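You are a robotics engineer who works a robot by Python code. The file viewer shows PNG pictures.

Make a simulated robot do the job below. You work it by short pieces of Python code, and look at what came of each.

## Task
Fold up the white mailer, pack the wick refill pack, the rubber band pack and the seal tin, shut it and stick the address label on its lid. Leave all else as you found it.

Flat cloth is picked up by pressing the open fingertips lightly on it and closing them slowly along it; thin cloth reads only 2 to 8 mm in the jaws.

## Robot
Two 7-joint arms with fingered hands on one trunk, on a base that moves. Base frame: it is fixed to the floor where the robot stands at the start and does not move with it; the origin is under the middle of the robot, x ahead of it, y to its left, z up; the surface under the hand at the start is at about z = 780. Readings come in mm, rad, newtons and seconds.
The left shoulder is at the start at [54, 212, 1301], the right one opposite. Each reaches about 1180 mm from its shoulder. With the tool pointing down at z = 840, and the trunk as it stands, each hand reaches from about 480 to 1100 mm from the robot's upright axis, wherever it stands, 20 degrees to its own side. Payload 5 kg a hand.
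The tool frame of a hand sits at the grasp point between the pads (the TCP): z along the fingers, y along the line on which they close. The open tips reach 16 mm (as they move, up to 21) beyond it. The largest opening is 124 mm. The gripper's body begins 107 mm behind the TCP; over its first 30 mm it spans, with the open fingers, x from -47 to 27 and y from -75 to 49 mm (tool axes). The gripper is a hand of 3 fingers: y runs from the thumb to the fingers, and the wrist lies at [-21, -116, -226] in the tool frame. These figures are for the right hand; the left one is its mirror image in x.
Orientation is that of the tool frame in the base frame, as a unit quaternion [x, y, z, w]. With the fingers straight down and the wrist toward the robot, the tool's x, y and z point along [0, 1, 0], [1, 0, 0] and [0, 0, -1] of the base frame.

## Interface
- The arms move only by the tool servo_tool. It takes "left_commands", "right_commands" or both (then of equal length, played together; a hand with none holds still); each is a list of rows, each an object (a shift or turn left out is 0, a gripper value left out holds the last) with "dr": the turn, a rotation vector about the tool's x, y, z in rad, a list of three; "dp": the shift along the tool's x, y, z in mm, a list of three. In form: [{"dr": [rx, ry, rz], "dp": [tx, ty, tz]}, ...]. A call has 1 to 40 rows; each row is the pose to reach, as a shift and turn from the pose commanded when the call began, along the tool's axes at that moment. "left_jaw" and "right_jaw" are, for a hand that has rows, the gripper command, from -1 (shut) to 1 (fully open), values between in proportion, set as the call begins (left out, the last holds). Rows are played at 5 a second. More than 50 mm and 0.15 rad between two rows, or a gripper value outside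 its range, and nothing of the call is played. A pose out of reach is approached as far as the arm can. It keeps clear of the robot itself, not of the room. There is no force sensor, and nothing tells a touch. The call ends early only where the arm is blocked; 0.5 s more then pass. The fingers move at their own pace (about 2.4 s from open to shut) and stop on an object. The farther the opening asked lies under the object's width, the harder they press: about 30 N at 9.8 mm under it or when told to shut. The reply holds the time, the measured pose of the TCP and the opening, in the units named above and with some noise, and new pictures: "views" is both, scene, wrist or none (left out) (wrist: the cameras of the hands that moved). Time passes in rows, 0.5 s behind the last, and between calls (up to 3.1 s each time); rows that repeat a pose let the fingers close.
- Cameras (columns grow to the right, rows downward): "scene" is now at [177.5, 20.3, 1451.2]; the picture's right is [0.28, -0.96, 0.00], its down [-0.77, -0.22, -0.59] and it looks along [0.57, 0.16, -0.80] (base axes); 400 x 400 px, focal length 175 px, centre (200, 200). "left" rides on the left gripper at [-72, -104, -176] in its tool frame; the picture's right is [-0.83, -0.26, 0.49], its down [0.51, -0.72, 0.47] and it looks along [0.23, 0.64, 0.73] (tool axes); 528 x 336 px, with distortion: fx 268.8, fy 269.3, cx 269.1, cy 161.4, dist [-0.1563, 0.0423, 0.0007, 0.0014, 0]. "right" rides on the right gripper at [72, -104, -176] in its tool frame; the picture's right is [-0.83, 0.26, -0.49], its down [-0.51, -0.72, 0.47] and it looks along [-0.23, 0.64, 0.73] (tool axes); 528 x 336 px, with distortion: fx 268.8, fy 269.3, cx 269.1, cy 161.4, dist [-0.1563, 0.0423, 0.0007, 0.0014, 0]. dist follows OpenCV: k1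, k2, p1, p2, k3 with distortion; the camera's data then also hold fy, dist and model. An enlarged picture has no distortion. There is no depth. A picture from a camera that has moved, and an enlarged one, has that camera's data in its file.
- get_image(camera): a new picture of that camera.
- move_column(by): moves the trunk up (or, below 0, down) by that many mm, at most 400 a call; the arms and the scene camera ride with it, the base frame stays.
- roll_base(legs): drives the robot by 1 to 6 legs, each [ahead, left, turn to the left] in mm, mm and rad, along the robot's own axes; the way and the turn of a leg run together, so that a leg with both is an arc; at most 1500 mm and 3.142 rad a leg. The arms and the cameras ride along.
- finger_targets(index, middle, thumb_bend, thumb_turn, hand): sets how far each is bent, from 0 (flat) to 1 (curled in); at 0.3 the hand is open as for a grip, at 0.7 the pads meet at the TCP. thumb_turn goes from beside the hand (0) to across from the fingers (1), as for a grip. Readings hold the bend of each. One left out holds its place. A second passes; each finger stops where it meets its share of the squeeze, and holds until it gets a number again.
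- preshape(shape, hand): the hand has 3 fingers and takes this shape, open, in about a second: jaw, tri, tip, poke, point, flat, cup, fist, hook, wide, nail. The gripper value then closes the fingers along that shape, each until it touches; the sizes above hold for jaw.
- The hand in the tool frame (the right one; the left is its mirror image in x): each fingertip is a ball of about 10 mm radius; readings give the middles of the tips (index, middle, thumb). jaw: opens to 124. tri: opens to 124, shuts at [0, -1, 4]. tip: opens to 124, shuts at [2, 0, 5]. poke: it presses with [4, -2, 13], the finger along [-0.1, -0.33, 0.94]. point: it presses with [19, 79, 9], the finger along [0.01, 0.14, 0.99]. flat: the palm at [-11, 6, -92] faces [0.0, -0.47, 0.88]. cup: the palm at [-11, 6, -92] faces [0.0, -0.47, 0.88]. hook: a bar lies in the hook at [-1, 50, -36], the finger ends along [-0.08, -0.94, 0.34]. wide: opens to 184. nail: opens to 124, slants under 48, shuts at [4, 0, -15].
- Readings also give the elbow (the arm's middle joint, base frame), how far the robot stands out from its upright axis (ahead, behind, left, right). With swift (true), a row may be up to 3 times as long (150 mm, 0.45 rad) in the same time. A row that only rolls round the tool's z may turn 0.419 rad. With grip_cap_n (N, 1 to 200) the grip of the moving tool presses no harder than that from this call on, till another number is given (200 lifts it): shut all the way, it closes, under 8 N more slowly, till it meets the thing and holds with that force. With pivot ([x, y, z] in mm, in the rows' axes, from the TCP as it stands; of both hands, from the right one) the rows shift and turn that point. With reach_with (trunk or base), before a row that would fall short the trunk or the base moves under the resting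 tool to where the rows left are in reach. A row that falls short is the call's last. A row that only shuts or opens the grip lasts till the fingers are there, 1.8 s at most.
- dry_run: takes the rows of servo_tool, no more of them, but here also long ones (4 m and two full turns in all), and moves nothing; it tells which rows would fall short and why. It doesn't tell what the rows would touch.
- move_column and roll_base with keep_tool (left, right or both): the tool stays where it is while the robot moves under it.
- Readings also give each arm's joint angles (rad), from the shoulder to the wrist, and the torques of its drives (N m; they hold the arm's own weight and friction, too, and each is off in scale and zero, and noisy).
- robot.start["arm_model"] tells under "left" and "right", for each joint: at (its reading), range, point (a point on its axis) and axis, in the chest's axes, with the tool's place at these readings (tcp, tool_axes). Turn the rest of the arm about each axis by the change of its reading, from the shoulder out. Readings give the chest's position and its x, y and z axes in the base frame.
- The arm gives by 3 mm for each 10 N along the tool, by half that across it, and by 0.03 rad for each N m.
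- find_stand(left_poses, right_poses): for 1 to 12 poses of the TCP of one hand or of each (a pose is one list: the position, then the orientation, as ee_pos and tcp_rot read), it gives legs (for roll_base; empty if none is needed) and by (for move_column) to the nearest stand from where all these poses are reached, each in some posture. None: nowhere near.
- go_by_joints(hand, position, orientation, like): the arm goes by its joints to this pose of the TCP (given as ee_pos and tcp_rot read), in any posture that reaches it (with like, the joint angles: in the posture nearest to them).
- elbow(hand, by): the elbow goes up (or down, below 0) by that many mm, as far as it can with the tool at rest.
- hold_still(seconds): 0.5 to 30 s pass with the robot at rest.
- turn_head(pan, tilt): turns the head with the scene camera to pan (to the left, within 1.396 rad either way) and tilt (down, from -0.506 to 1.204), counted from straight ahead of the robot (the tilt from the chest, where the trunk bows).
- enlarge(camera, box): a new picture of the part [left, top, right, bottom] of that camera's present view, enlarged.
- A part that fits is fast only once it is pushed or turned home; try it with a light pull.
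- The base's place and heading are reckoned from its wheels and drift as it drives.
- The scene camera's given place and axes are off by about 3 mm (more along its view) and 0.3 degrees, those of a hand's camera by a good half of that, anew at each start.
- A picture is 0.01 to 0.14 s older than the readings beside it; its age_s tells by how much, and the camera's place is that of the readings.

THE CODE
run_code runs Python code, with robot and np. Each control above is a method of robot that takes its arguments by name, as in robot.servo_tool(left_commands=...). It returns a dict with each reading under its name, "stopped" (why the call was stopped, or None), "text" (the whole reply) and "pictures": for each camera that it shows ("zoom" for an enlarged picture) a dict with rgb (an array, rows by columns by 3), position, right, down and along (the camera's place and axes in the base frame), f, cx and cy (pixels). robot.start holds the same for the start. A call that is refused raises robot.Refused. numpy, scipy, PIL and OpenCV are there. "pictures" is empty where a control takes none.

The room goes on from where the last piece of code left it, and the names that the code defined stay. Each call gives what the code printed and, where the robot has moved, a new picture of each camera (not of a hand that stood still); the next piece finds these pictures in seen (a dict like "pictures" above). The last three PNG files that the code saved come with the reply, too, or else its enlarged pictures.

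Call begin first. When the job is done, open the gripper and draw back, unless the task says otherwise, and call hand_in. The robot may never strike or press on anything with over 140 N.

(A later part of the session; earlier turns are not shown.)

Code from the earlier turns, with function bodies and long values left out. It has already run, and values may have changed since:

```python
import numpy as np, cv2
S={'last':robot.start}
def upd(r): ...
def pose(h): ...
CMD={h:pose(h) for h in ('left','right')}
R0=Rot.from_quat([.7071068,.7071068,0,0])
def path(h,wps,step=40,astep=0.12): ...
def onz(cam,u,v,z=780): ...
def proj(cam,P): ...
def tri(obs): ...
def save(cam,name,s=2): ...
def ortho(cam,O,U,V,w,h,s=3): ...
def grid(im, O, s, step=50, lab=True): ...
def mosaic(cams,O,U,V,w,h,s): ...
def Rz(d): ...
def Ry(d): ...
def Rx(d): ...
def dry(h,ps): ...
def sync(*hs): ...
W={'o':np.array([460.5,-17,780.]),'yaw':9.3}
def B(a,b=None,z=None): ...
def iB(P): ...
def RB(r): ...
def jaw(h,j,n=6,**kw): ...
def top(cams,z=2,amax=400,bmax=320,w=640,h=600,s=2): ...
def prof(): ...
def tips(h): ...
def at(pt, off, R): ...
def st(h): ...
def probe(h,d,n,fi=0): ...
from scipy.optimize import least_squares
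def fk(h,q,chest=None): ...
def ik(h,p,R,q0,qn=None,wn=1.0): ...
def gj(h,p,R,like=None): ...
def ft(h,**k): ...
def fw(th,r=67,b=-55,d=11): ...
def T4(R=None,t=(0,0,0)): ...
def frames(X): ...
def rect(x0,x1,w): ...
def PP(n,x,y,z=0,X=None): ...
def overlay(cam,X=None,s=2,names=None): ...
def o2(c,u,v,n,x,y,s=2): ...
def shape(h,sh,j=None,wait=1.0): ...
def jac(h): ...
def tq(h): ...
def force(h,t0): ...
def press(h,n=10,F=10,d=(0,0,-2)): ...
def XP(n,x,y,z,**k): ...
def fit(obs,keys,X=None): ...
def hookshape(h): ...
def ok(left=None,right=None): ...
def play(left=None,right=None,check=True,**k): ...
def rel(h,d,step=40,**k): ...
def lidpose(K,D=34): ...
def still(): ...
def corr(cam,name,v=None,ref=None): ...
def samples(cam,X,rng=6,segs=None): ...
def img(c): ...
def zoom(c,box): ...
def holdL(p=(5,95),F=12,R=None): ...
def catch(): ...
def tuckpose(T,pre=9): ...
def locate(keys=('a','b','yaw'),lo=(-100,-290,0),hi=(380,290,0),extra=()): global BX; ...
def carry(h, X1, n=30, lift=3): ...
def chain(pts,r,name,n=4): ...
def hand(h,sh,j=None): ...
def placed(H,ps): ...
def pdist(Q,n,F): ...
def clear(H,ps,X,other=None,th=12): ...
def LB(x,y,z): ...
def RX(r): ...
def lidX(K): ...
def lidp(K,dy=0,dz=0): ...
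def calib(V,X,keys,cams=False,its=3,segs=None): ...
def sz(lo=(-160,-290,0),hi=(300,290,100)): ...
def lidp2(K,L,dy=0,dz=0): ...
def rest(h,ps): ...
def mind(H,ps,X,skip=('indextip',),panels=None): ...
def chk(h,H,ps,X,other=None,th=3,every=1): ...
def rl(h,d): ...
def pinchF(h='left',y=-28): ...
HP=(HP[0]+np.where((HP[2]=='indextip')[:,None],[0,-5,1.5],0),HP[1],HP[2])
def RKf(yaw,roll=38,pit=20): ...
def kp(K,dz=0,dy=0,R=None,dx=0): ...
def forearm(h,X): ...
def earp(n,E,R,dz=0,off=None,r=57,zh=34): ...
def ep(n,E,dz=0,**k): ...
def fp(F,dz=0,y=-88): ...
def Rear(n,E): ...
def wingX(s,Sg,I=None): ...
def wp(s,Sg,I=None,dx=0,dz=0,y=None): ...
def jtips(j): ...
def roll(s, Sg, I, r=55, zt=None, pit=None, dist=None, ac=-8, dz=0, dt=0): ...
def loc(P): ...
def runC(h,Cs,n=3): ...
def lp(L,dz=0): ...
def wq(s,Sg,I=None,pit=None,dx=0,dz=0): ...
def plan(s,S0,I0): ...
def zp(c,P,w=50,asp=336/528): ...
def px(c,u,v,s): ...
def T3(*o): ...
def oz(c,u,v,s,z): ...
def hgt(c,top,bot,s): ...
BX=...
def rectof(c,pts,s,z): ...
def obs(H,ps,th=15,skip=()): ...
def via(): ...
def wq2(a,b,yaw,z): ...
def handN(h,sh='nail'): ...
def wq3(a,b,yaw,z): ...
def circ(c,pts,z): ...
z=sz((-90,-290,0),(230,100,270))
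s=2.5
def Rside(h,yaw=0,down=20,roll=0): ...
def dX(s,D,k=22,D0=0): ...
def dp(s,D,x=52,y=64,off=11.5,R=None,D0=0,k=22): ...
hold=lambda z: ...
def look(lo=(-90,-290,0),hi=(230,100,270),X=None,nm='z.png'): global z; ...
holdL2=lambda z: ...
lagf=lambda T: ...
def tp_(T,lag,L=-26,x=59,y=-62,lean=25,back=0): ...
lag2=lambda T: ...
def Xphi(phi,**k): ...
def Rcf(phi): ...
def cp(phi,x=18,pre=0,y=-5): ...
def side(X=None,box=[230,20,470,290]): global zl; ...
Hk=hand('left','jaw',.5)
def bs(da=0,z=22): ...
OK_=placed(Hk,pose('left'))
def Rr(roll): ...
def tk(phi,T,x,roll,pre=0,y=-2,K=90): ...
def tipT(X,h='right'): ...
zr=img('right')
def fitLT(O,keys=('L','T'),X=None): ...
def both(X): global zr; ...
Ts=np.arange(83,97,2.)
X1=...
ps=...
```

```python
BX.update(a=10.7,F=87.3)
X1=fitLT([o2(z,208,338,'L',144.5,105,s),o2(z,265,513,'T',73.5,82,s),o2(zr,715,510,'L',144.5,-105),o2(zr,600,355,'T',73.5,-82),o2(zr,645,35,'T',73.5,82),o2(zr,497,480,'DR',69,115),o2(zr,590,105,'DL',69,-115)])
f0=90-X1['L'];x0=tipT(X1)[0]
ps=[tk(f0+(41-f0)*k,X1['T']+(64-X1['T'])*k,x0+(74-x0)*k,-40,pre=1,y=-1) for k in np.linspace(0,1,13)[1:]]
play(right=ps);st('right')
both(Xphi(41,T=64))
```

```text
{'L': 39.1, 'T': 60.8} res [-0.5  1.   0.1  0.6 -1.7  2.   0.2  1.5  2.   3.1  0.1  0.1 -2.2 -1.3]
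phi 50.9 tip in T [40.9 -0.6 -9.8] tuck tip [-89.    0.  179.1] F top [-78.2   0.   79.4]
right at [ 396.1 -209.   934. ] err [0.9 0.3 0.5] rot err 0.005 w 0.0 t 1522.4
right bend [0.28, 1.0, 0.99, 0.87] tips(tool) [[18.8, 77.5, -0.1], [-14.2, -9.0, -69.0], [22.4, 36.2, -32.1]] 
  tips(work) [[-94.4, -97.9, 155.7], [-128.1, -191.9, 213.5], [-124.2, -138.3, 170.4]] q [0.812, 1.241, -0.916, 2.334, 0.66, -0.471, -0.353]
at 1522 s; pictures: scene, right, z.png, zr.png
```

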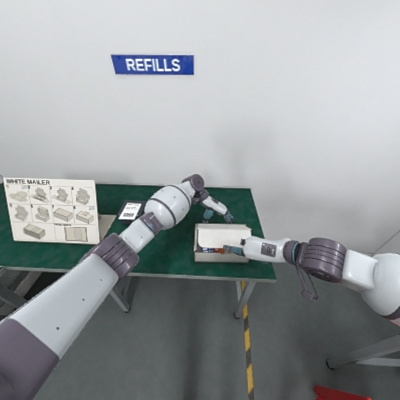

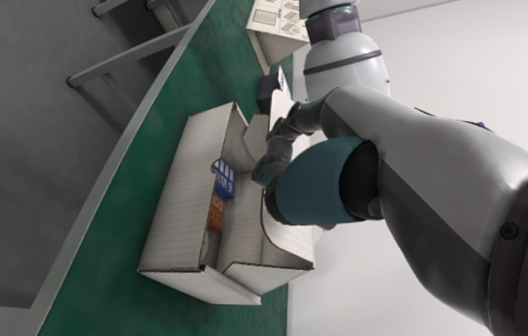

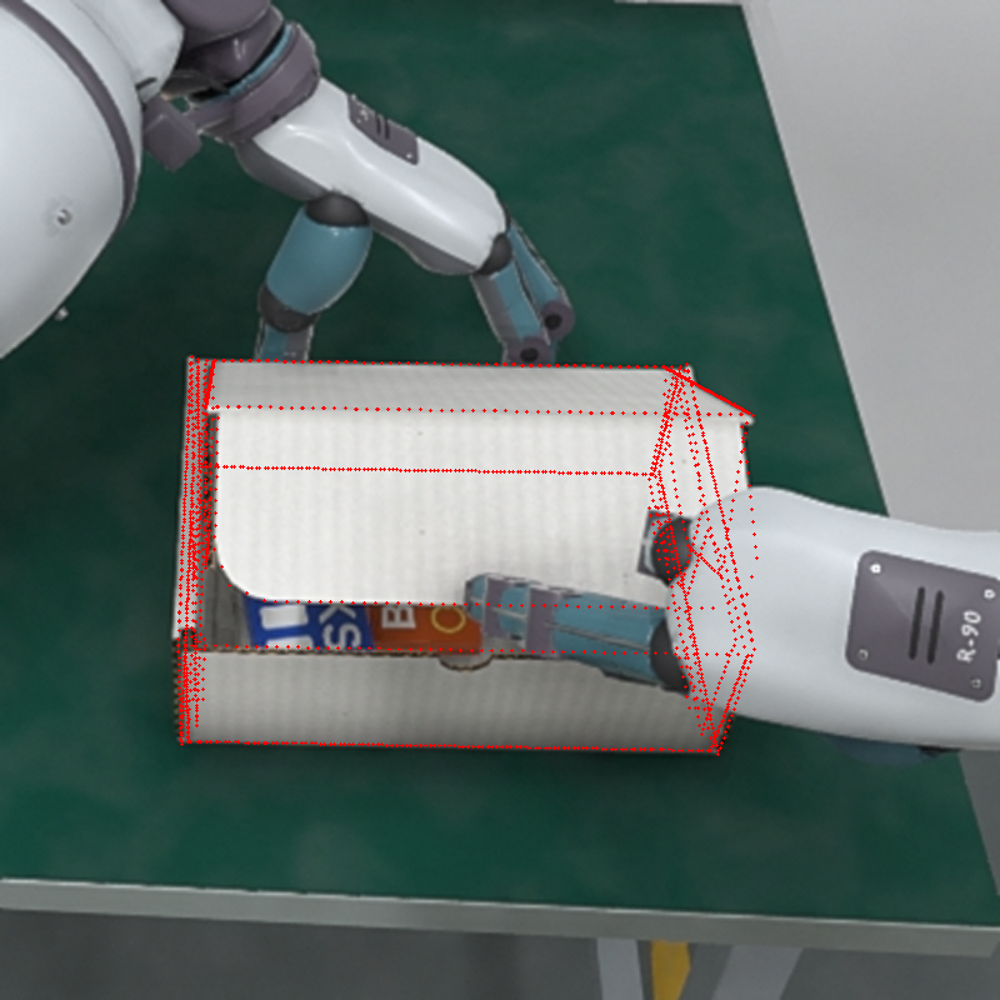

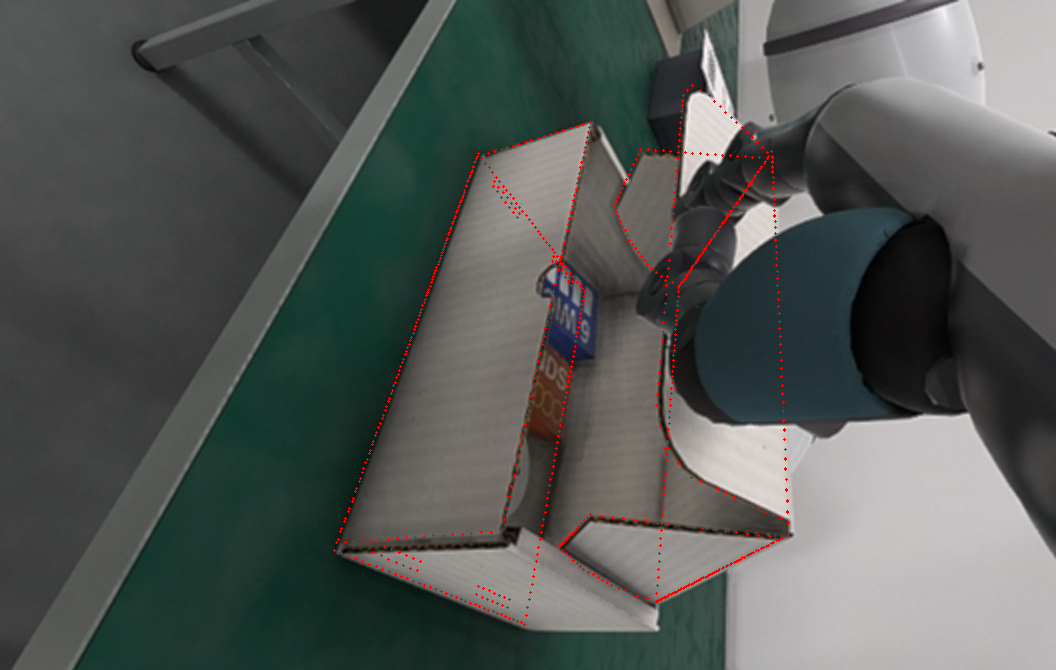

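```python
Ts=np.arange(66,103.1,2.)
ps=[tk(np.interp(T,[64,82,103],[41,42.4,39]),T,np.interp(T,[64,82,103],[74,72.5,68]),-40,pre=np.interp(T,[64,85],[1,2]),y=-1) for T in Ts]
ps+=[tk(f_,103,68-(39-f_)*.17,-40,pre=2,y=-1) for f_ in (37.5,36,34.5)]
play(right=ps);st('right');still()
both(Xphi(33.5,T=101))
print(loc(tips('right')[0]),loc(PP('T',73.5,0,0,Xphi(33.5,T=101))))
```

```text
right at [ 422.3 -204.9  880.1] err [-1.4  0.5 -0.6] rot err 0.007 w 0.0 t 1527.2
right bend [0.28, 1.0, 0.99, 0.87] tips(tool) [[18.5, 76.8, 0.0], [-14.2, -9.0, -69.0], [22.4, 36.2, -32.1]] 
  tips(work) [[-68.1, -98.8, 102.0], [-101.5, -192.5, 159.6], [-97.9, -138.7, 116.6]] q [0.813, 1.168, -0.972, 2.204, 0.668, -0.405, -0.435]
[-78.4  -0.8 102.3] [-74.1   0.   91.3]
at 1528 s; pictures: scene, right, z.png, zr.png
```

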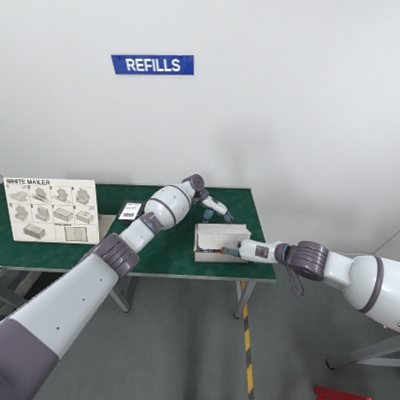

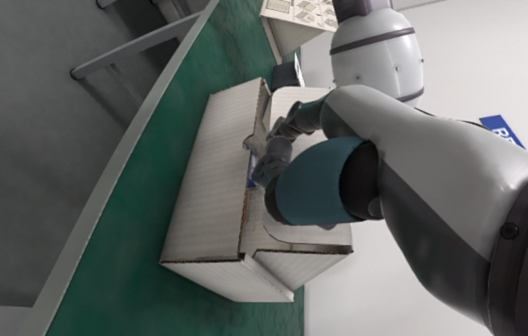

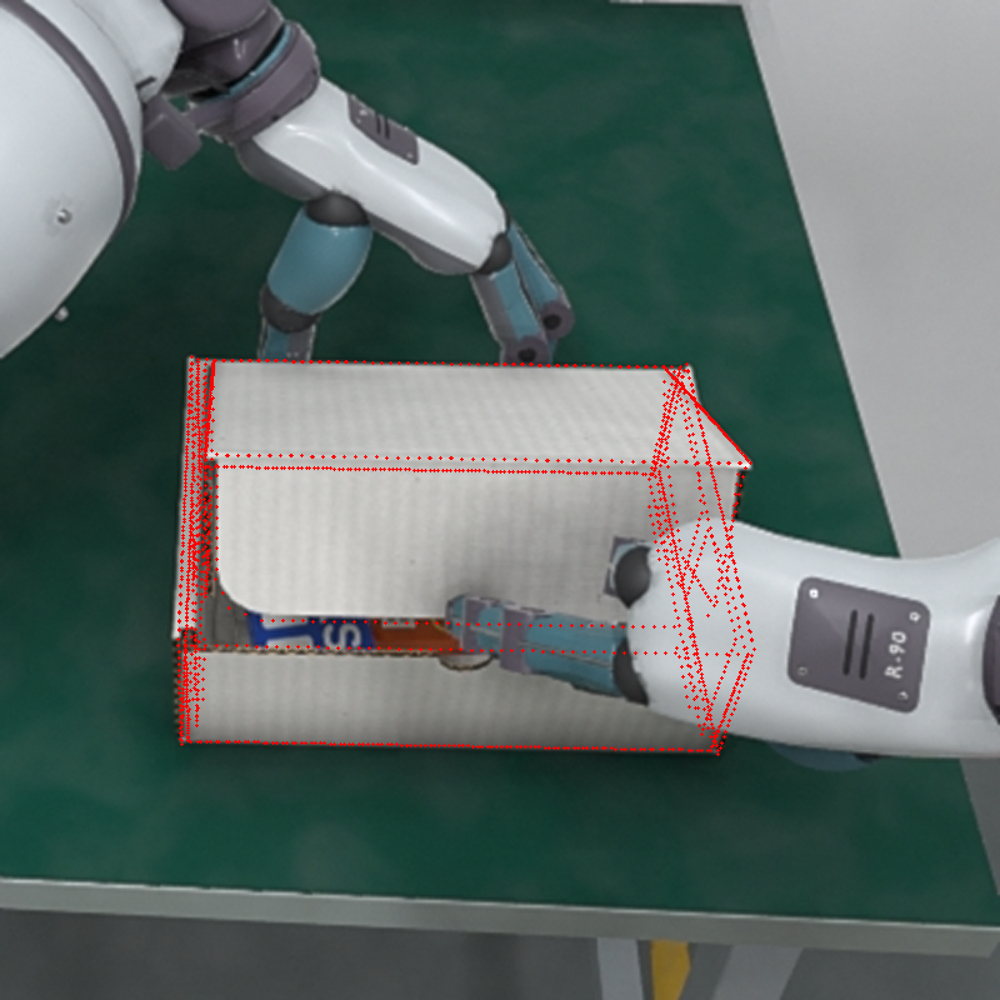

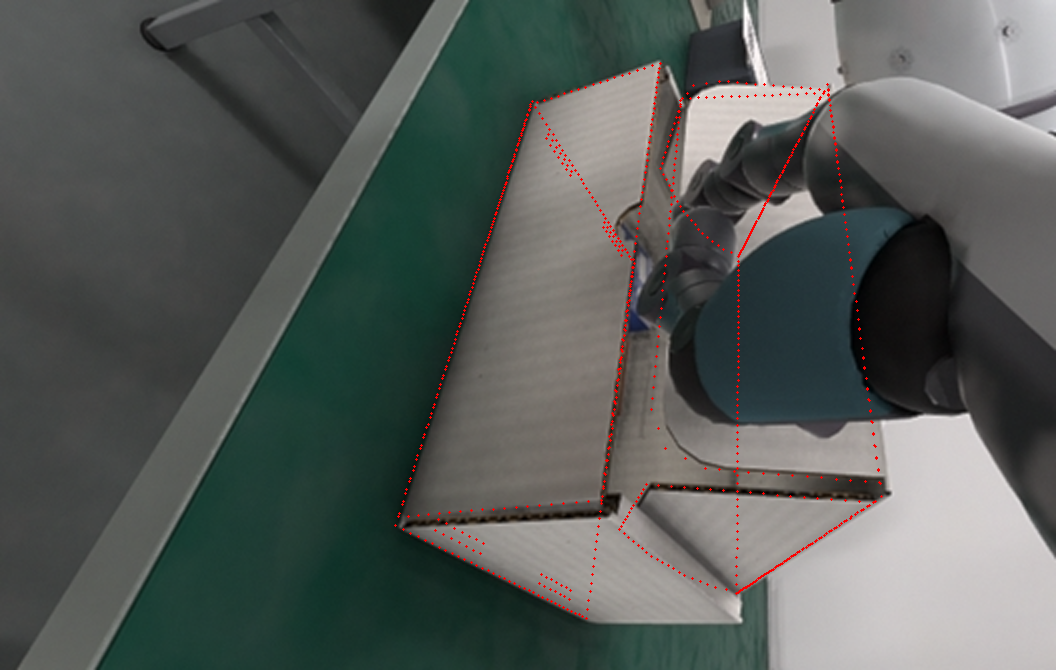

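```python
t_=loc(tips('right')[0]);p,q=CMD['right'];Rb_=Rz(W['yaw']+BX['yaw'])
ps=[(p+Rb_.apply(np.array([-80.5-t_[0],0-t_[1],82.5-t_[2]])*k),q) for k in np.linspace(0,1,9)[1:]]
chk('right',HP,ps[-1:],Xphi(26,T=102),OK_,th=12)
play(right=ps);st('right');still();print(loc(tips('right')[0]))
both(Xphi(26,T=102))
```

```text
right 0 indextip/F:-8 indextip/T:-2 index/F:3 index/T:6 middle/T:8
right at [ 420.5 -203.9  860. ] err [-1.   1.  -0.9] rot err 0.007 w 118.9 t 1529.9
right bend [0.28, 1.0, 0.99, 0.87] tips(tool) [[18.1, 77.5, 0.0], [-14.2, -9.0, -69.0], [22.4, 36.2, -32.1]] 
  tips(work) [[-69.3, -97.0, 82.3], [-103.1, -191.2, 139.5], [-99.5, -137.5, 96.5]] q [0.784, 1.15, -0.974, 2.182, 0.632, -0.386, -0.433]
[-81.4   1.4  81. ]
at 1530 s; pictures: scene, right, z.png, zr.png
```

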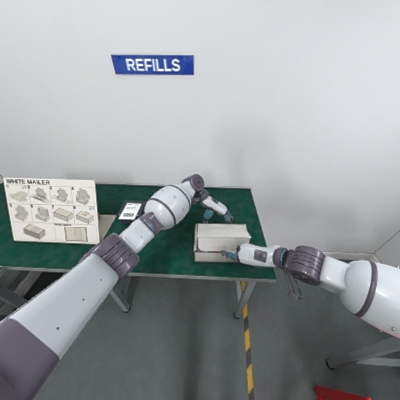

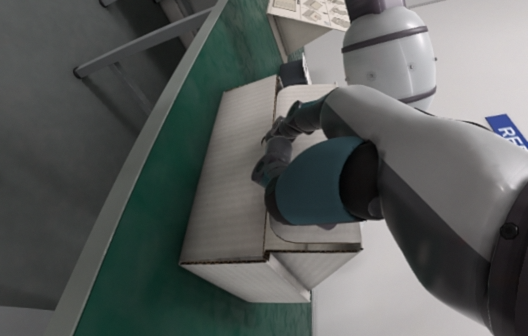

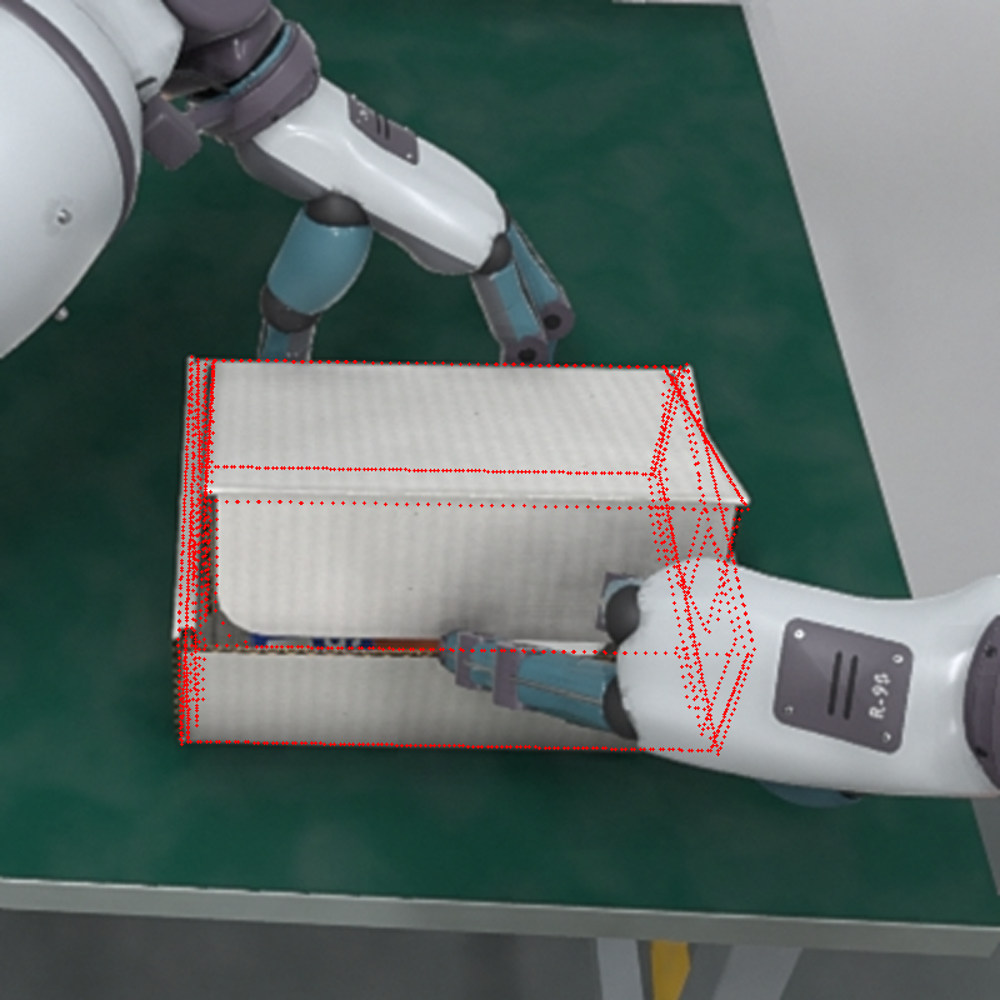

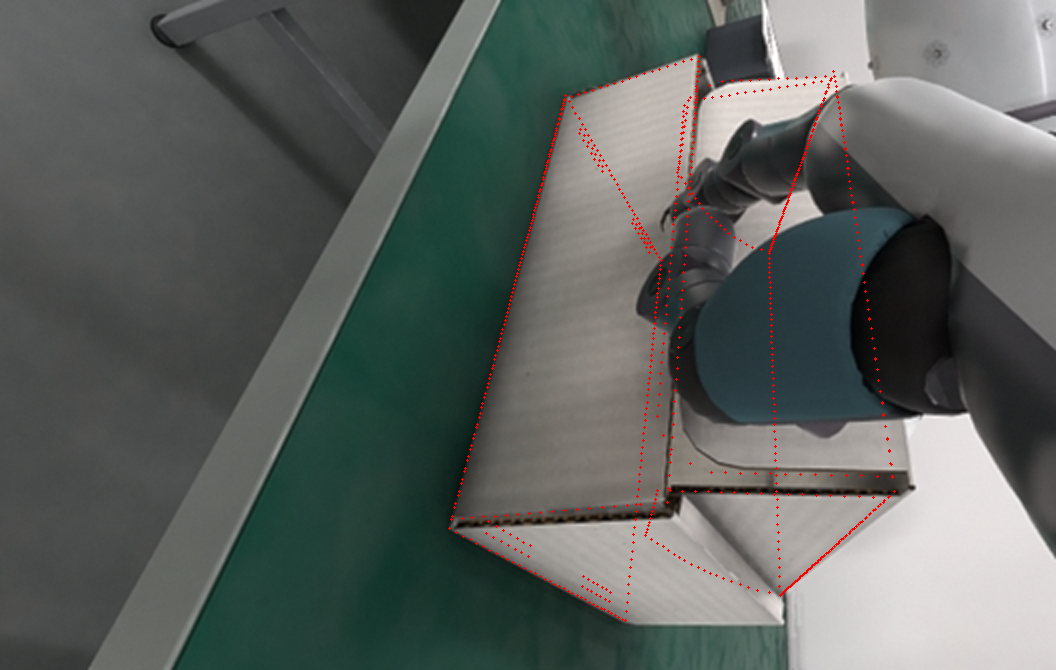

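```python
zr2=zoom('right',[225,195,345,290]);save(zr2,'zr.png',2)
z2=zp('scene',LB(-75,40,80),16);save(z2,'z.png',2.5)
X1=fitLT([o2(z,207,492,'L',144.5,105,s),o2(z,750,502,'L',144.5,-105,s),o2(z,256,634,'T',73.5,82,s),o2(zr,914,488,'L',144.5,-105),o2(zr,683,425,'T',73.5,-82),o2(zr,744,468,'T',55,-100.5),o2(zr,845,73,'L',144.5,105)])
```

```text
{'L': 61.2, 'T': 104.9} res [-0.9 -3.4 -0.5 -3.9  2.1 -1.5  1.6  2.8 -2.6 -3.  -5.5  3.3  1.1 -0.1]
phi 28.8 tip in T [ 73.1   1.4 -12.1] tuck tip [-69.7  -0.   77.8] F top [-78.2   0.   79.4]
at 1530 s; pictures: zr.png, z.png
```

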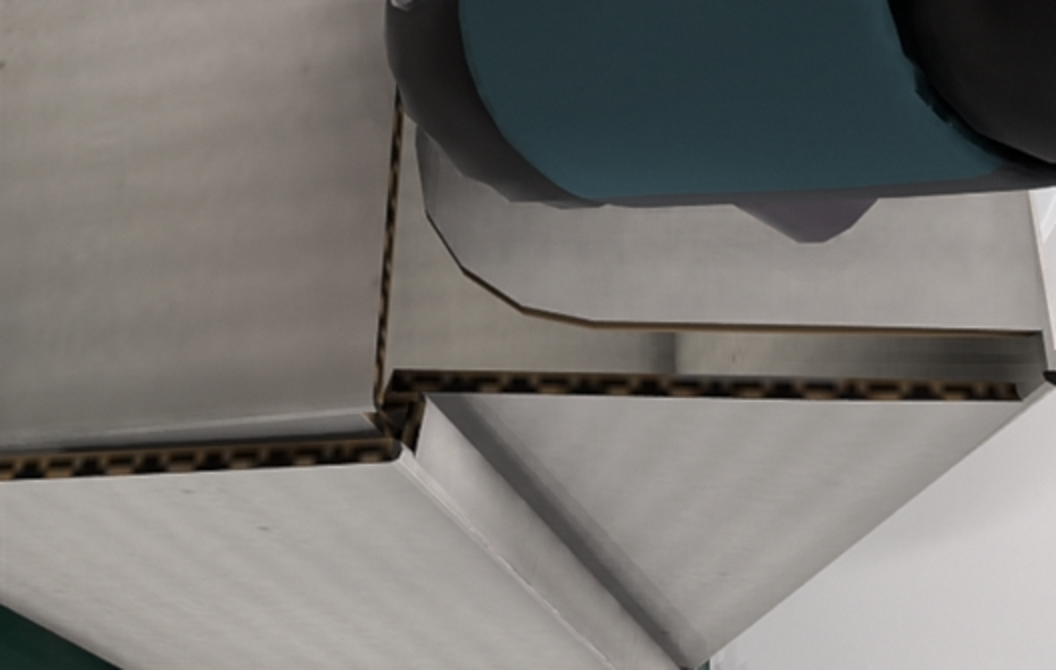

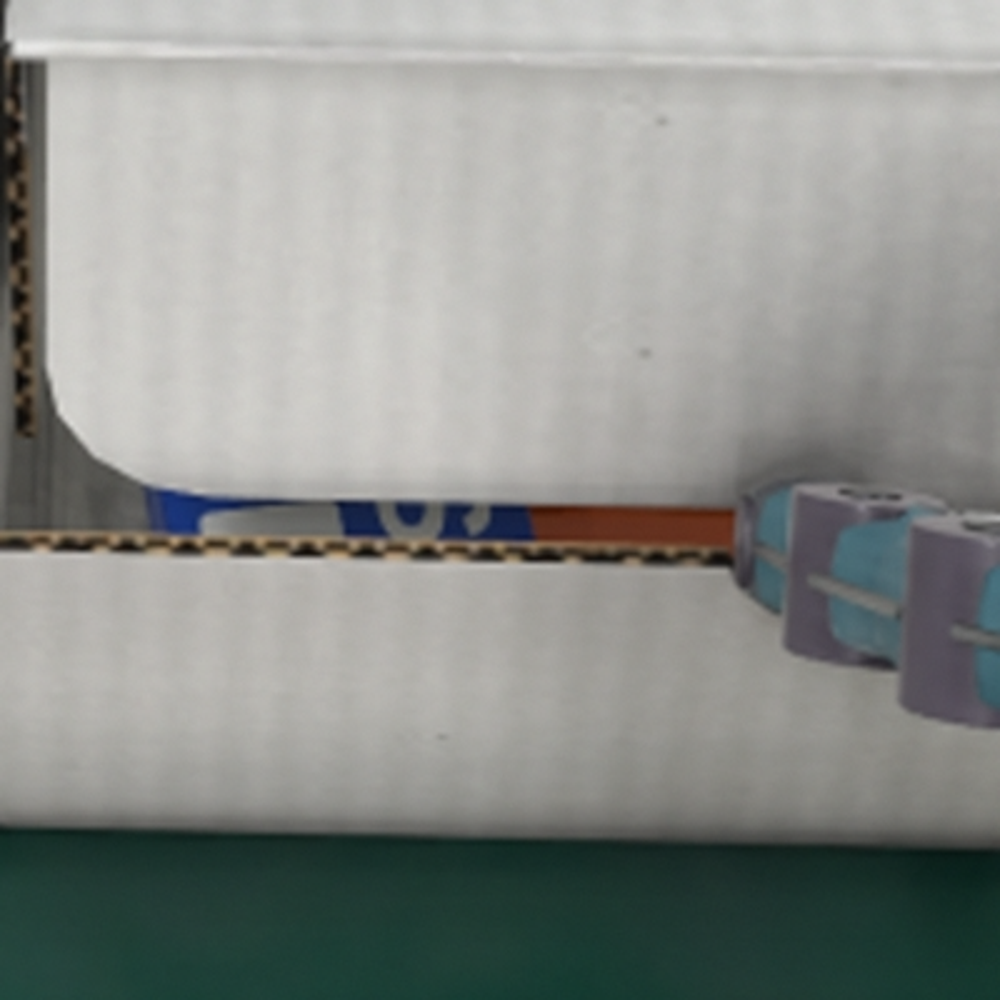

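```python
ps=[tk(f_,103.5,71.5,-40,pre=0,y=0) for f_ in np.arange(30,45,2.)]+[tk(44+14*k,103.5-29*k,71.5-6*k,-40,pre=0,y=0) for k in np.linspace(0,1,14)[1:]]
play(right=ps)
ps=path('right',[tk(60,72,65,-40,pre=-10)+(8,),tk(62,70,65,-40,pre=-55)+(20,)])
play(right=ps);still()
both(Xphi(58,T=75))
```

```text
right at [ 432.1 -201.9  971.4] err [-1.3  1.1 -1.5] rot err 0.003 w 119.0 t 1535.0
right at [ 435.4 -203.  1042.7] err [0.6 1.9 0.4] rot err 0.003 w 119.0 t 1536.6
at 1537 s; pictures: scene, right, z.png, zr.png
```

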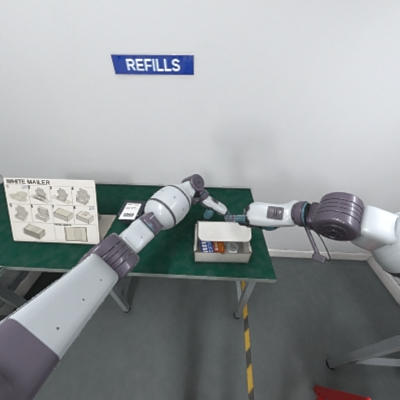

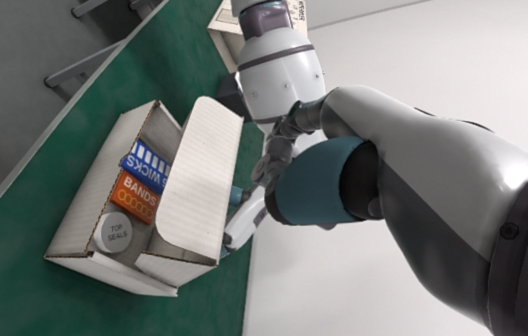

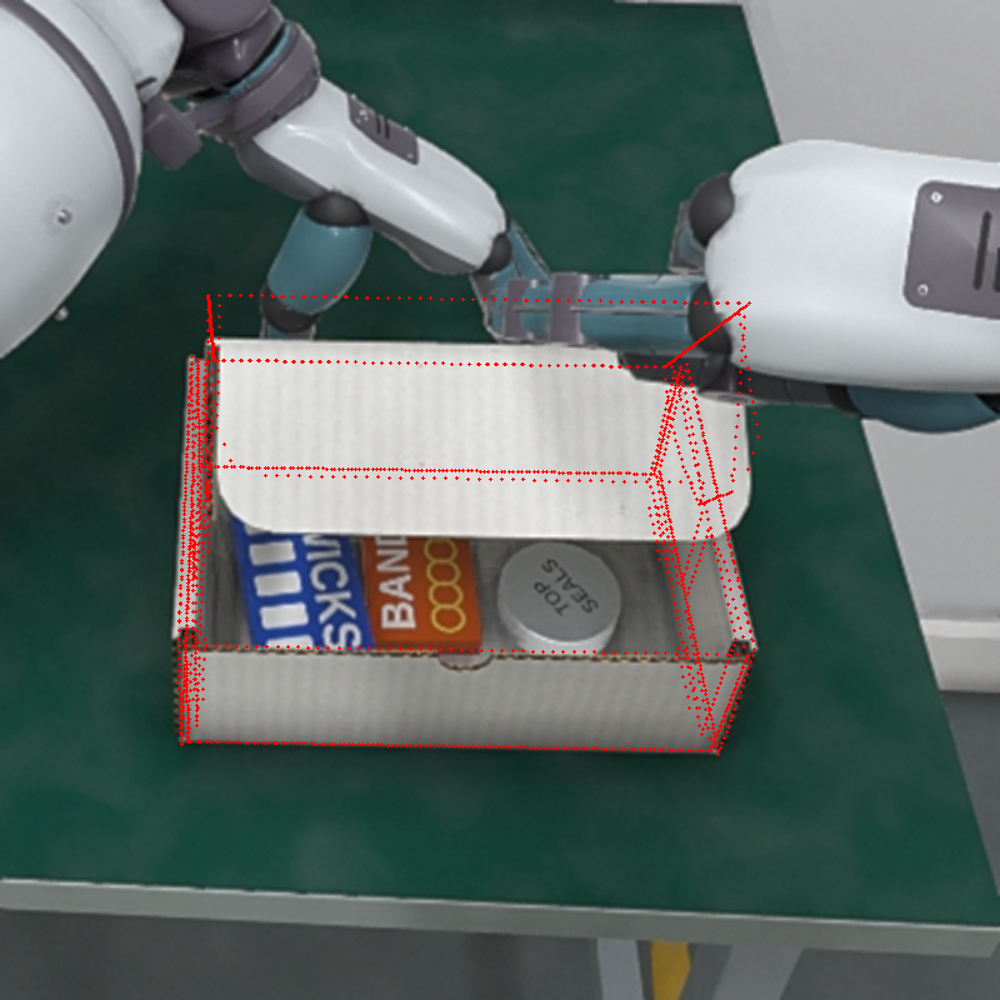

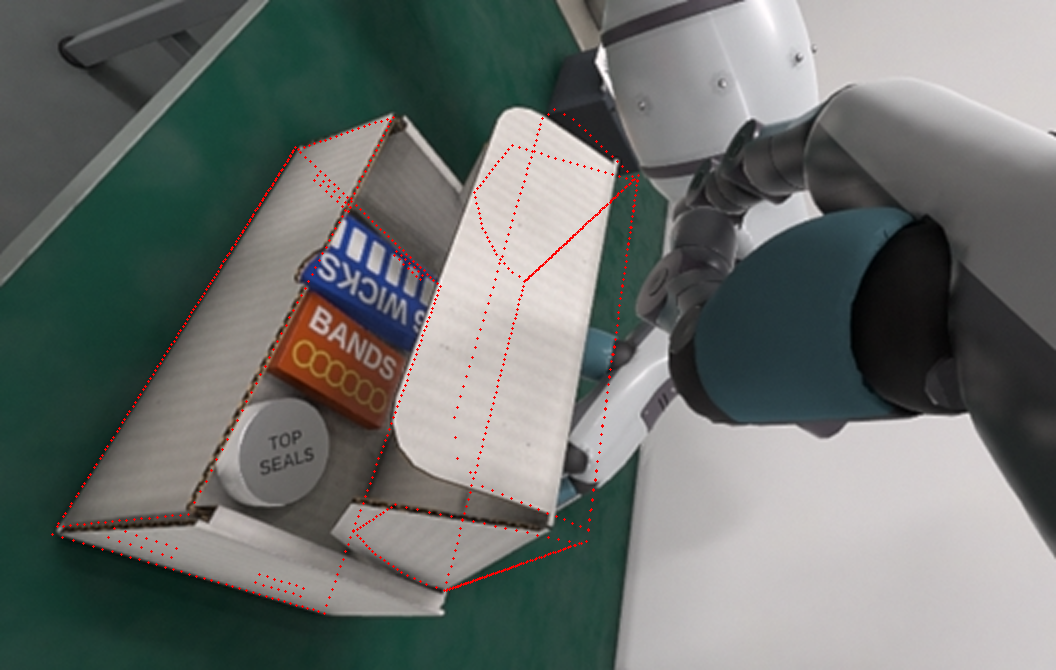

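```python
X1=fitLT([o2(z,208,339,'L',144.5,105,s),o2(z,272,531,'T',73.5,82,s),o2(z,700,539,'T',73.5,-82,s),o2(zr,551,530,'L',144.5,-105),o2(zr,394,412,'T',73.5,-82),o2(zr,500,120,'T',73.5,82),o2(zr,353,503,'DR',69,115),o2(zr,618,160,'L',144.5,105)]);BX.update(X1)
ps=path('right',[at(LB(-90,-20,265),[0,0,0],RX(Rz(15)*Ry(-10)*R0))])
chk('right',HP,ps,BX,OK_,th=15);play(right=ps)
shape('right','jaw',.05);upd(robot.hold_still(seconds=3));st('right')
tp_t=np.array(S['last']['right_fingertips'],float);TH=tp_t[2].copy();FI=(tp_t[0]+tp_t[1])/2
def two(phi,T,x=58,pre=0,TH=TH,FI=FI,lift=0):
    X=Xphi(phi,T=T);P=PP('T',x,0,-(11.5-pre),X);Fi=np.linalg.inv(frames(X)['L'])
    def Rf(pt): return RX(Ry(-pt)*R0)
    g=lambda pt:(Fi@np.r_[P+Rf(pt[0]).apply(FI-TH),1])[2]+11.5+lift
    pt=least_squares(g,[55-phi]).x[0];r_=(Fi@np.r_[P+Rf(pt).apply(FI-TH),1])[0]
    return at(P,TH,Rf(pt)),pt,r_
Hj=hand('right','jaw',.05)
for phi,T in ((51,73),(46,85),(42,102),(33,102),(29,101),(23,100)):
    p,pt,r_=two(phi,T);q,e,m=ik('right',*p,S['last']['right_joint angles'],wn=.3)
    print(phi,T,round(pt),round(r_),round(e,1),round(m,2),clear(Hj,p,Xphi(phi,T=T),OK_,th=9))
```

```text
{'L': 38.3, 'T': 79.3} res [-0.4 -1.4 -3.  -0.8  3.  -1.1 -0.2  1.  -2.   0.7 -1.4 -1.9  1.5 -0.9 -1.4  1.5]
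phi 51.7 tip in T [ 10.6  -1.  -86.6] tuck tip [-80.2  -0.  158.9] F top [-78.2   0.   79.4]
right at [ 399.5 -146.4 1044.3] err [ 1.   1.3 -0.7] rot err 0.004 w 119.0 t 1539.8
right jaw [0.49, 0.49, 0.5, 1.0] [[8.3, 41.5, 4.6], [-14.4, 41.7, 4.6], [0.0, -43.8, 3.3]]
right bend [0.49, 0.49, 0.5, 1.0] tips(tool) [[8.3, 41.5, 4.6], [-14.4, 41.7, 4.6], [0.0, -43.8, 3.3]] 
  tips(work) [[-39.8, -98.9, 266.9], [-34.3, -121.0, 267.1], [-119.7, -126.6, 253.3]] q [1.025, 0.815, -0.73, 2.44, 0.557, -1.562, 0.867]
51 73 -2 115 0.0 0.28 middletip/L:0 indextip/L:0 thumbtip/T:0
46 85 8 110 0.0 0.27 middletip/L:0 indextip/L:0 thumbtip/T:0 index/L:8
42 102 15 96 0.0 0.27 middletip/L:0 indextip/L:0 thumbtip/T:0 index/L:8
33 102 24 96 0.0 0.24 middletip/L:0 indextip/L:0 thumbtip/T:0 index/L:8
29 101 28 97 0.0 0.24 middletip/L:0 indextip/L:0 thumbtip/T:0 thumbtip/F:8 index/L:8
23 100 34 98 0.0 0.26 thumbtip/F:-6 middletip/L:0 indextip/L:0 thumbtip/T:0 index/L:8
at 1547 s; pictures: scene, right
```

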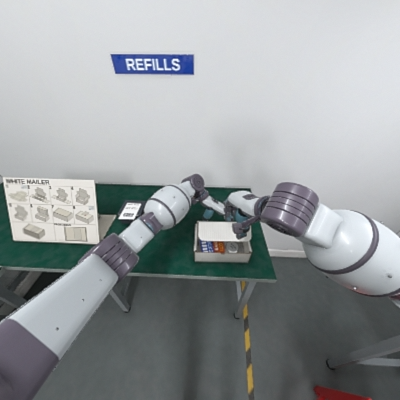

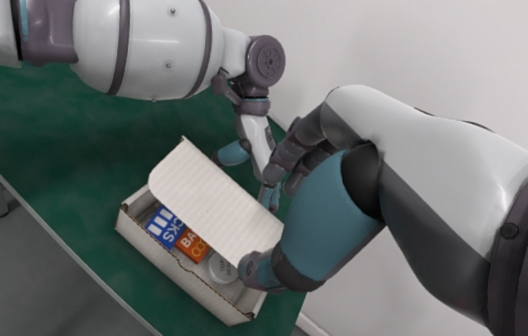

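```python
shape('right','nail',-.26);upd(robot.hold_still(seconds=3.5));st('right')
tn=np.array(S['last']['right_fingertips'],float);IN,TN=tn[0],tn[2]
def ub(phi,T,xi=6,zi=-11.5,gap=0,y=0):
    # index on the outer face at x=xi, thumb under the inner face
    X=Xphi(phi,T=T);P=PP('T',xi,y,zi,X);Fi=np.linalg.inv(frames(X)['T'])
    Rf=lambda pt:RX(Ry(-pt)*R0)
    g=lambda pt:(Fi@np.r_[P+Rf(pt[0]).apply(TN-IN),1])[2]-(11.5+gap)
    pt=least_squares(g,[T-phi+20]).x[0]
    return at(P,IN,Rf(pt)),pt,(Fi@np.r_[P+Rf(pt).apply(TN-IN),1])[:3]
HN2=handN('right')
for a_ in ((51.7,79,30,-16,6),(51.7,79,5,-14,4),(51.7,79,5,-11.5,0),(51.7,60,5,-11.5,0),(51.7,44,5,-11.5,0)):
    p,pt,th_=ub(*a_);q,e,m=ik('right',*p,S['last']['right_joint angles'],wn=.3)
    print(a_,round(pt),th_.round(),round(e,1),round(m,2),clear(HN2,p,Xphi(a_[0],T=a_[1]),OK_,th=9))
```

```text
right nail [0.65, 0.93, 0.45, 1.0] [[3.7, 32.7, -14.2], [-13.0, -4.4, -57.4], [3.2, -34.0, -17.0]]
right bend [0.65, 0.93, 0.45, 1.0] tips(tool) [[3.7, 32.7, -14.2], [-13.0, -4.4, -57.4], [3.2, -34.0, -17.0]] 
  tips(work) [[-50.4, -106.1, 283.9], [-89.4, -132.4, 320.0], [-114.6, -122.0, 274.9]] q [1.025, 0.815, -0.73, 2.44, 0.557, -1.562, 0.867]
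(51.7, 79, 30, -16, 6) 60 [88. -1. 18.] 0.0 0.3 indextip/T:6 middle/T:8
(51.7, 79, 5, -14, 4) 56 [65. -1. 15.] 0.0 0.29 indextip/L:4 indextip/T:4 thumbtip/T:6 middle/T:8 thumb/T:9
(51.7, 79, 5, -11.5, 0) 50 [68. -1. 12.] 0.0 0.25 indextip/L:1 indextip/T:1 thumbtip/T:2 thumb/T:8
(51.7, 60, 5, -11.5, 0) 31 [68. -1. 12.] 0.0 0.17 indextip/L:1 indextip/T:1 thumbtip/T:2 thumb/T:8
(51.7, 44, 5, -11.5, 0) 15 [68. -0. 12.] 0.0 0.19 indextip/L:1 indextip/T:1 thumbtip/T:2 thumb/T:8
at 1554 s; pictures: scene, right
```

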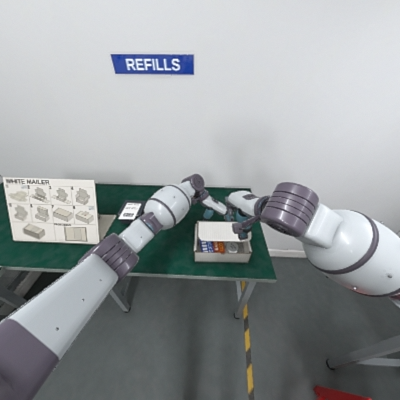

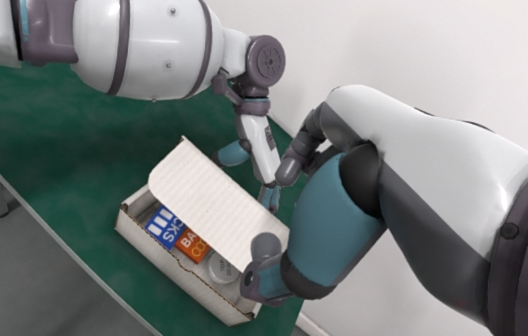

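```python
y_=-20
ps=path('right',[ub(51.7,79,38,-60,-38,y_)[0] if False else (ub(51.7,79,36,-17,6,y_)[0][0]+Rz(W['yaw']).apply([-35,0,45]),ub(51.7,79,36,-17,6,y_)[0][1]),ub(51.7,79,36,-17,6,y_)[0]+(15,),ub(51.7,79,2,-15,5,y_)[0]+(7,)])
chk('right',HN2,ps,BX,OK_,th=3)
play(right=ps);st('right');print([(np.linalg.inv(frames(BX)['T'])@np.r_[t,1])[:3].round(1) for t in tips('right')])
look((-130,-260,0),(130,70,250),X=BX)
```

```text
right hand would fall short: row 3, 4, 5 (row 3: joint 4 at its end (1 is at the shoulder); short by 6.0 mm and 0.087 rad; another posture of the arm reaches the last pose; with reach_with the robot looks for a place from which the rows are in reach)
right fingertips at the last pose, as now bent (base frame): [[464.0, -138.0, 985.0], [411.0, -162.0, 977.0], [426.0, -143.0, 930.0]]
Traceback (most recent call last):
  File "code202", line 4, in <module>
    play(right=ps);st('right');print([(np.linalg.inv(frames(BX)['T'])@np.r_[t,1])[:3].round(1) for t in tips('right')])
    ~~~~^^^^^^^^^^
  File "code35", line 15, in play
    if check and max(len(v) for v in(left,right) if v)>1 and not ok(left,right): raise RuntimeError('dry run short; not moved')
                                                                                 ^^^^^^^^^^^^^^^^^^^^^^^^^^^^^^^^^^^^^^^^^^^^^^
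RuntimeError: dry run short; not moved
at 1554 s; pictures: scene
```

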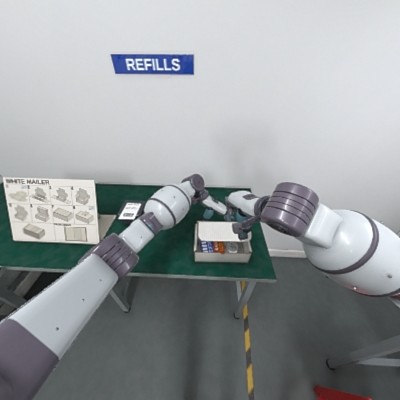

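```python
rel('left',[8,0,2])
r=upd(robot.roll_base(legs=[[-50,0,0]],keep_tool='both'));print(r['stopped']);
print(iB(pose('left')[0])-iB(CMD['left'][0]),iB(pose('right')[0])-iB(CMD['right'][0]));sync();st('left');st('right')
look((-130,-260,0),(130,70,250),X=BX)
zr=img('right');save(overlay(zr,BX,names=['base','F','L','T','DL','DR']),'zr.png',1)
```

```text
left at [580.8 -87.3 810.4] err [ 1.3 -0.6  0.7] rot err 0.004 w 93.7 t 1554.9
None
[ 1.2 -1.   0.8] [ 1.1  0.7 -1. ]
left bend [0.4, 0.4, 0.4, 0.99] tips(tool) [[-7.8, 55.7, 5.0], [14.8, 56.1, 5.0], [-0.2, -57.2, 3.8]] 
  tips(work) [[102.7, -143.4, 26.9], [124.4, -143.0, 20.7], [106.8, -30.3, 27.9]] q [1.41, 0.0, -0.82, 0.574, 1.375, -1.436, -1.103]
right bend [0.65, 0.93, 0.45, 1.0] tips(tool) [[3.7, 32.7, -14.2], [-13.0, -4.4, -57.4], [3.2, -34.0, -17.0]] 
  tips(work) [[-50.6, -106.2, 283.6], [-89.6, -132.5, 319.8], [-114.9, -122.1, 274.9]] q [1.065, 0.775, -0.73, 2.321, 0.572, -1.517, 0.805]
at 1557 s; pictures: scene, left, z.png, zr.png
```

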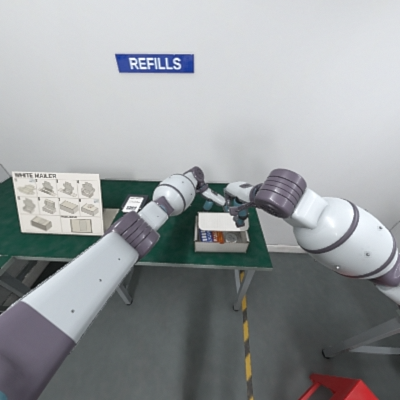

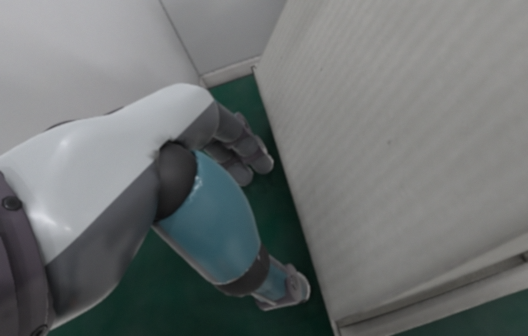

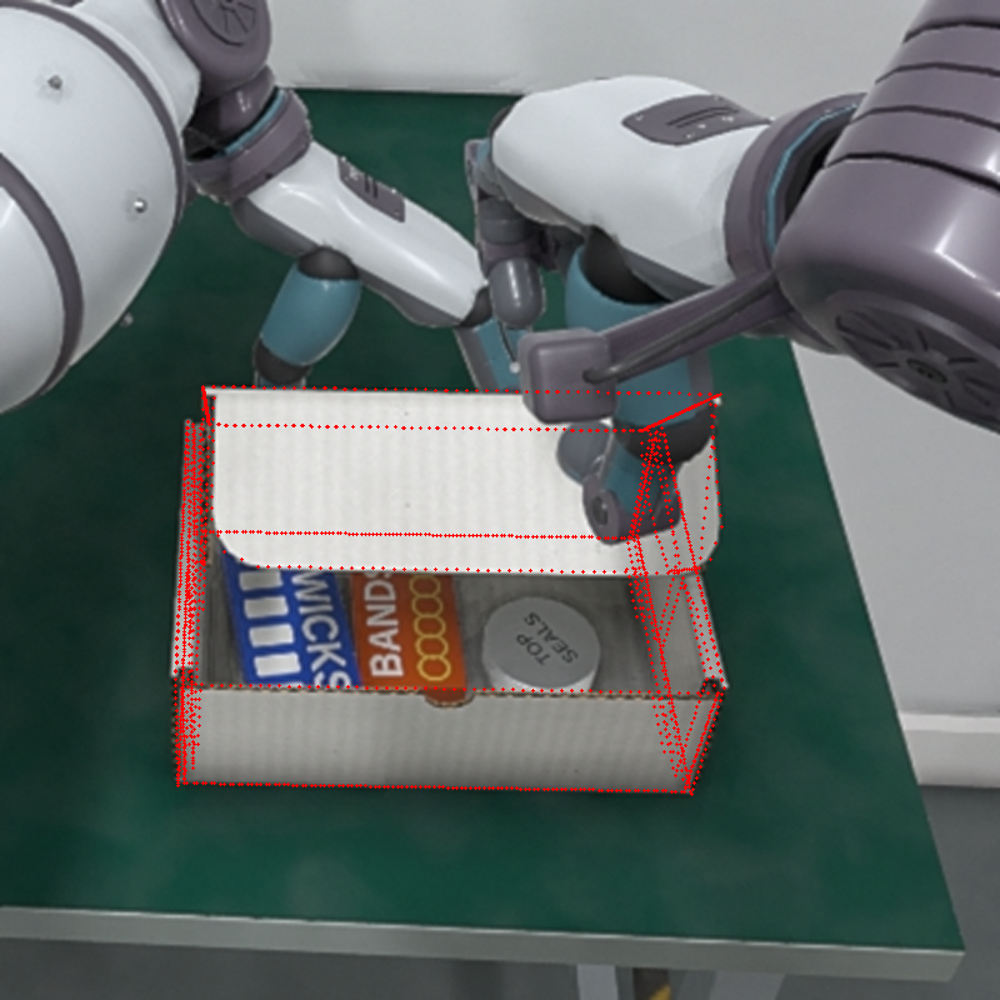

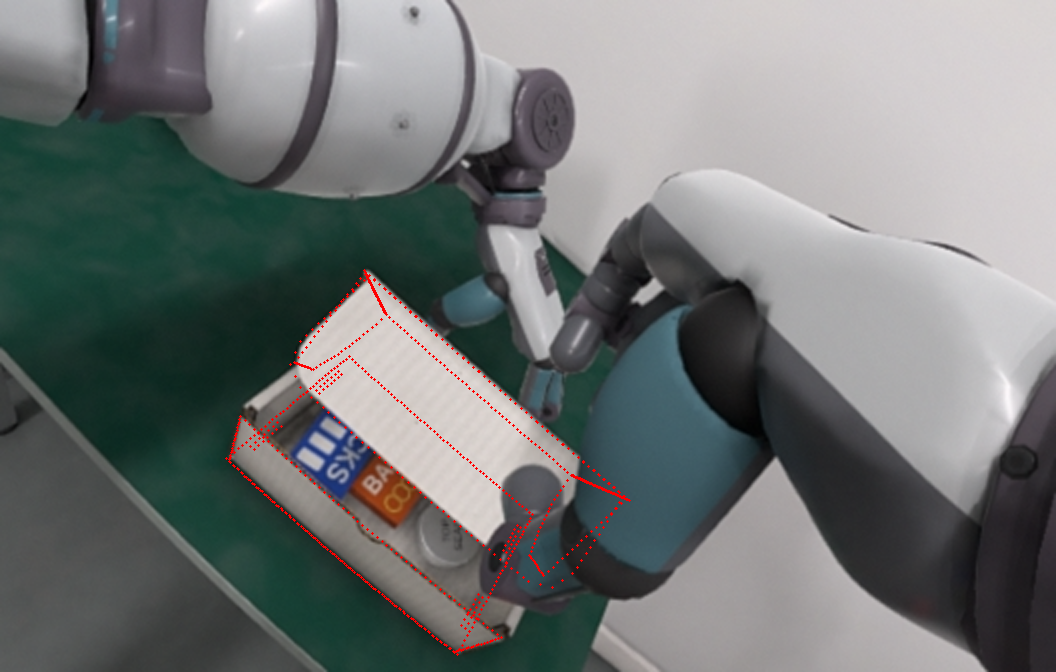

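```python
rel('left',[-7,0,-2],step=4)
pa=ub(51.7,79,36,-17,6,y_)[0]
ps=path('right',[(pa[0]+Rz(W['yaw']).apply([-20,0,35]),pa[1]),pa+(15,),ub(51.7,79,2,-15,5,y_)[0]+(7,)])
OK_=placed(Hk,pose('left'));chk('right',HN2,ps,BX,OK_,th=3)
play(right=ps);st('right');print([(np.linalg.inv(frames(BX)['T'])@np.r_[t,1])[:3].round(1) for t in tips('right')])
look((-130,-260,0),(130,70,250),X=BX)
```

```text
left at [574.4 -90.3 808.1] err [ 0.5 -1.7 -0.4] rot err 0.004 w 93.7 t 1557.5
right at [ 458.2 -143.4  950.5] err [-1.2 -0.2  0.4] rot err 0.004 w 45.7 t 1561.0
right bend [0.65, 0.93, 0.45, 1.0] tips(tool) [[3.7, 32.7, -14.2], [-13.0, -4.4, -57.4], [3.2, -34.0, -17.0]] 
  tips(work) [[-14.8, -119.2, 205.8], [-71.6, -134.4, 197.2], [-52.5, -118.8, 150.6]] q [0.553, 0.649, -0.782, 2.128, -0.949, -0.953, 1.414]
[array([  2.9, -20. , -16. ]), array([ 56.8, -36.7, -34.4]), array([ 61.8, -20.6,  15.4])]
at 1561 s; pictures: scene, right, left, z.png
```

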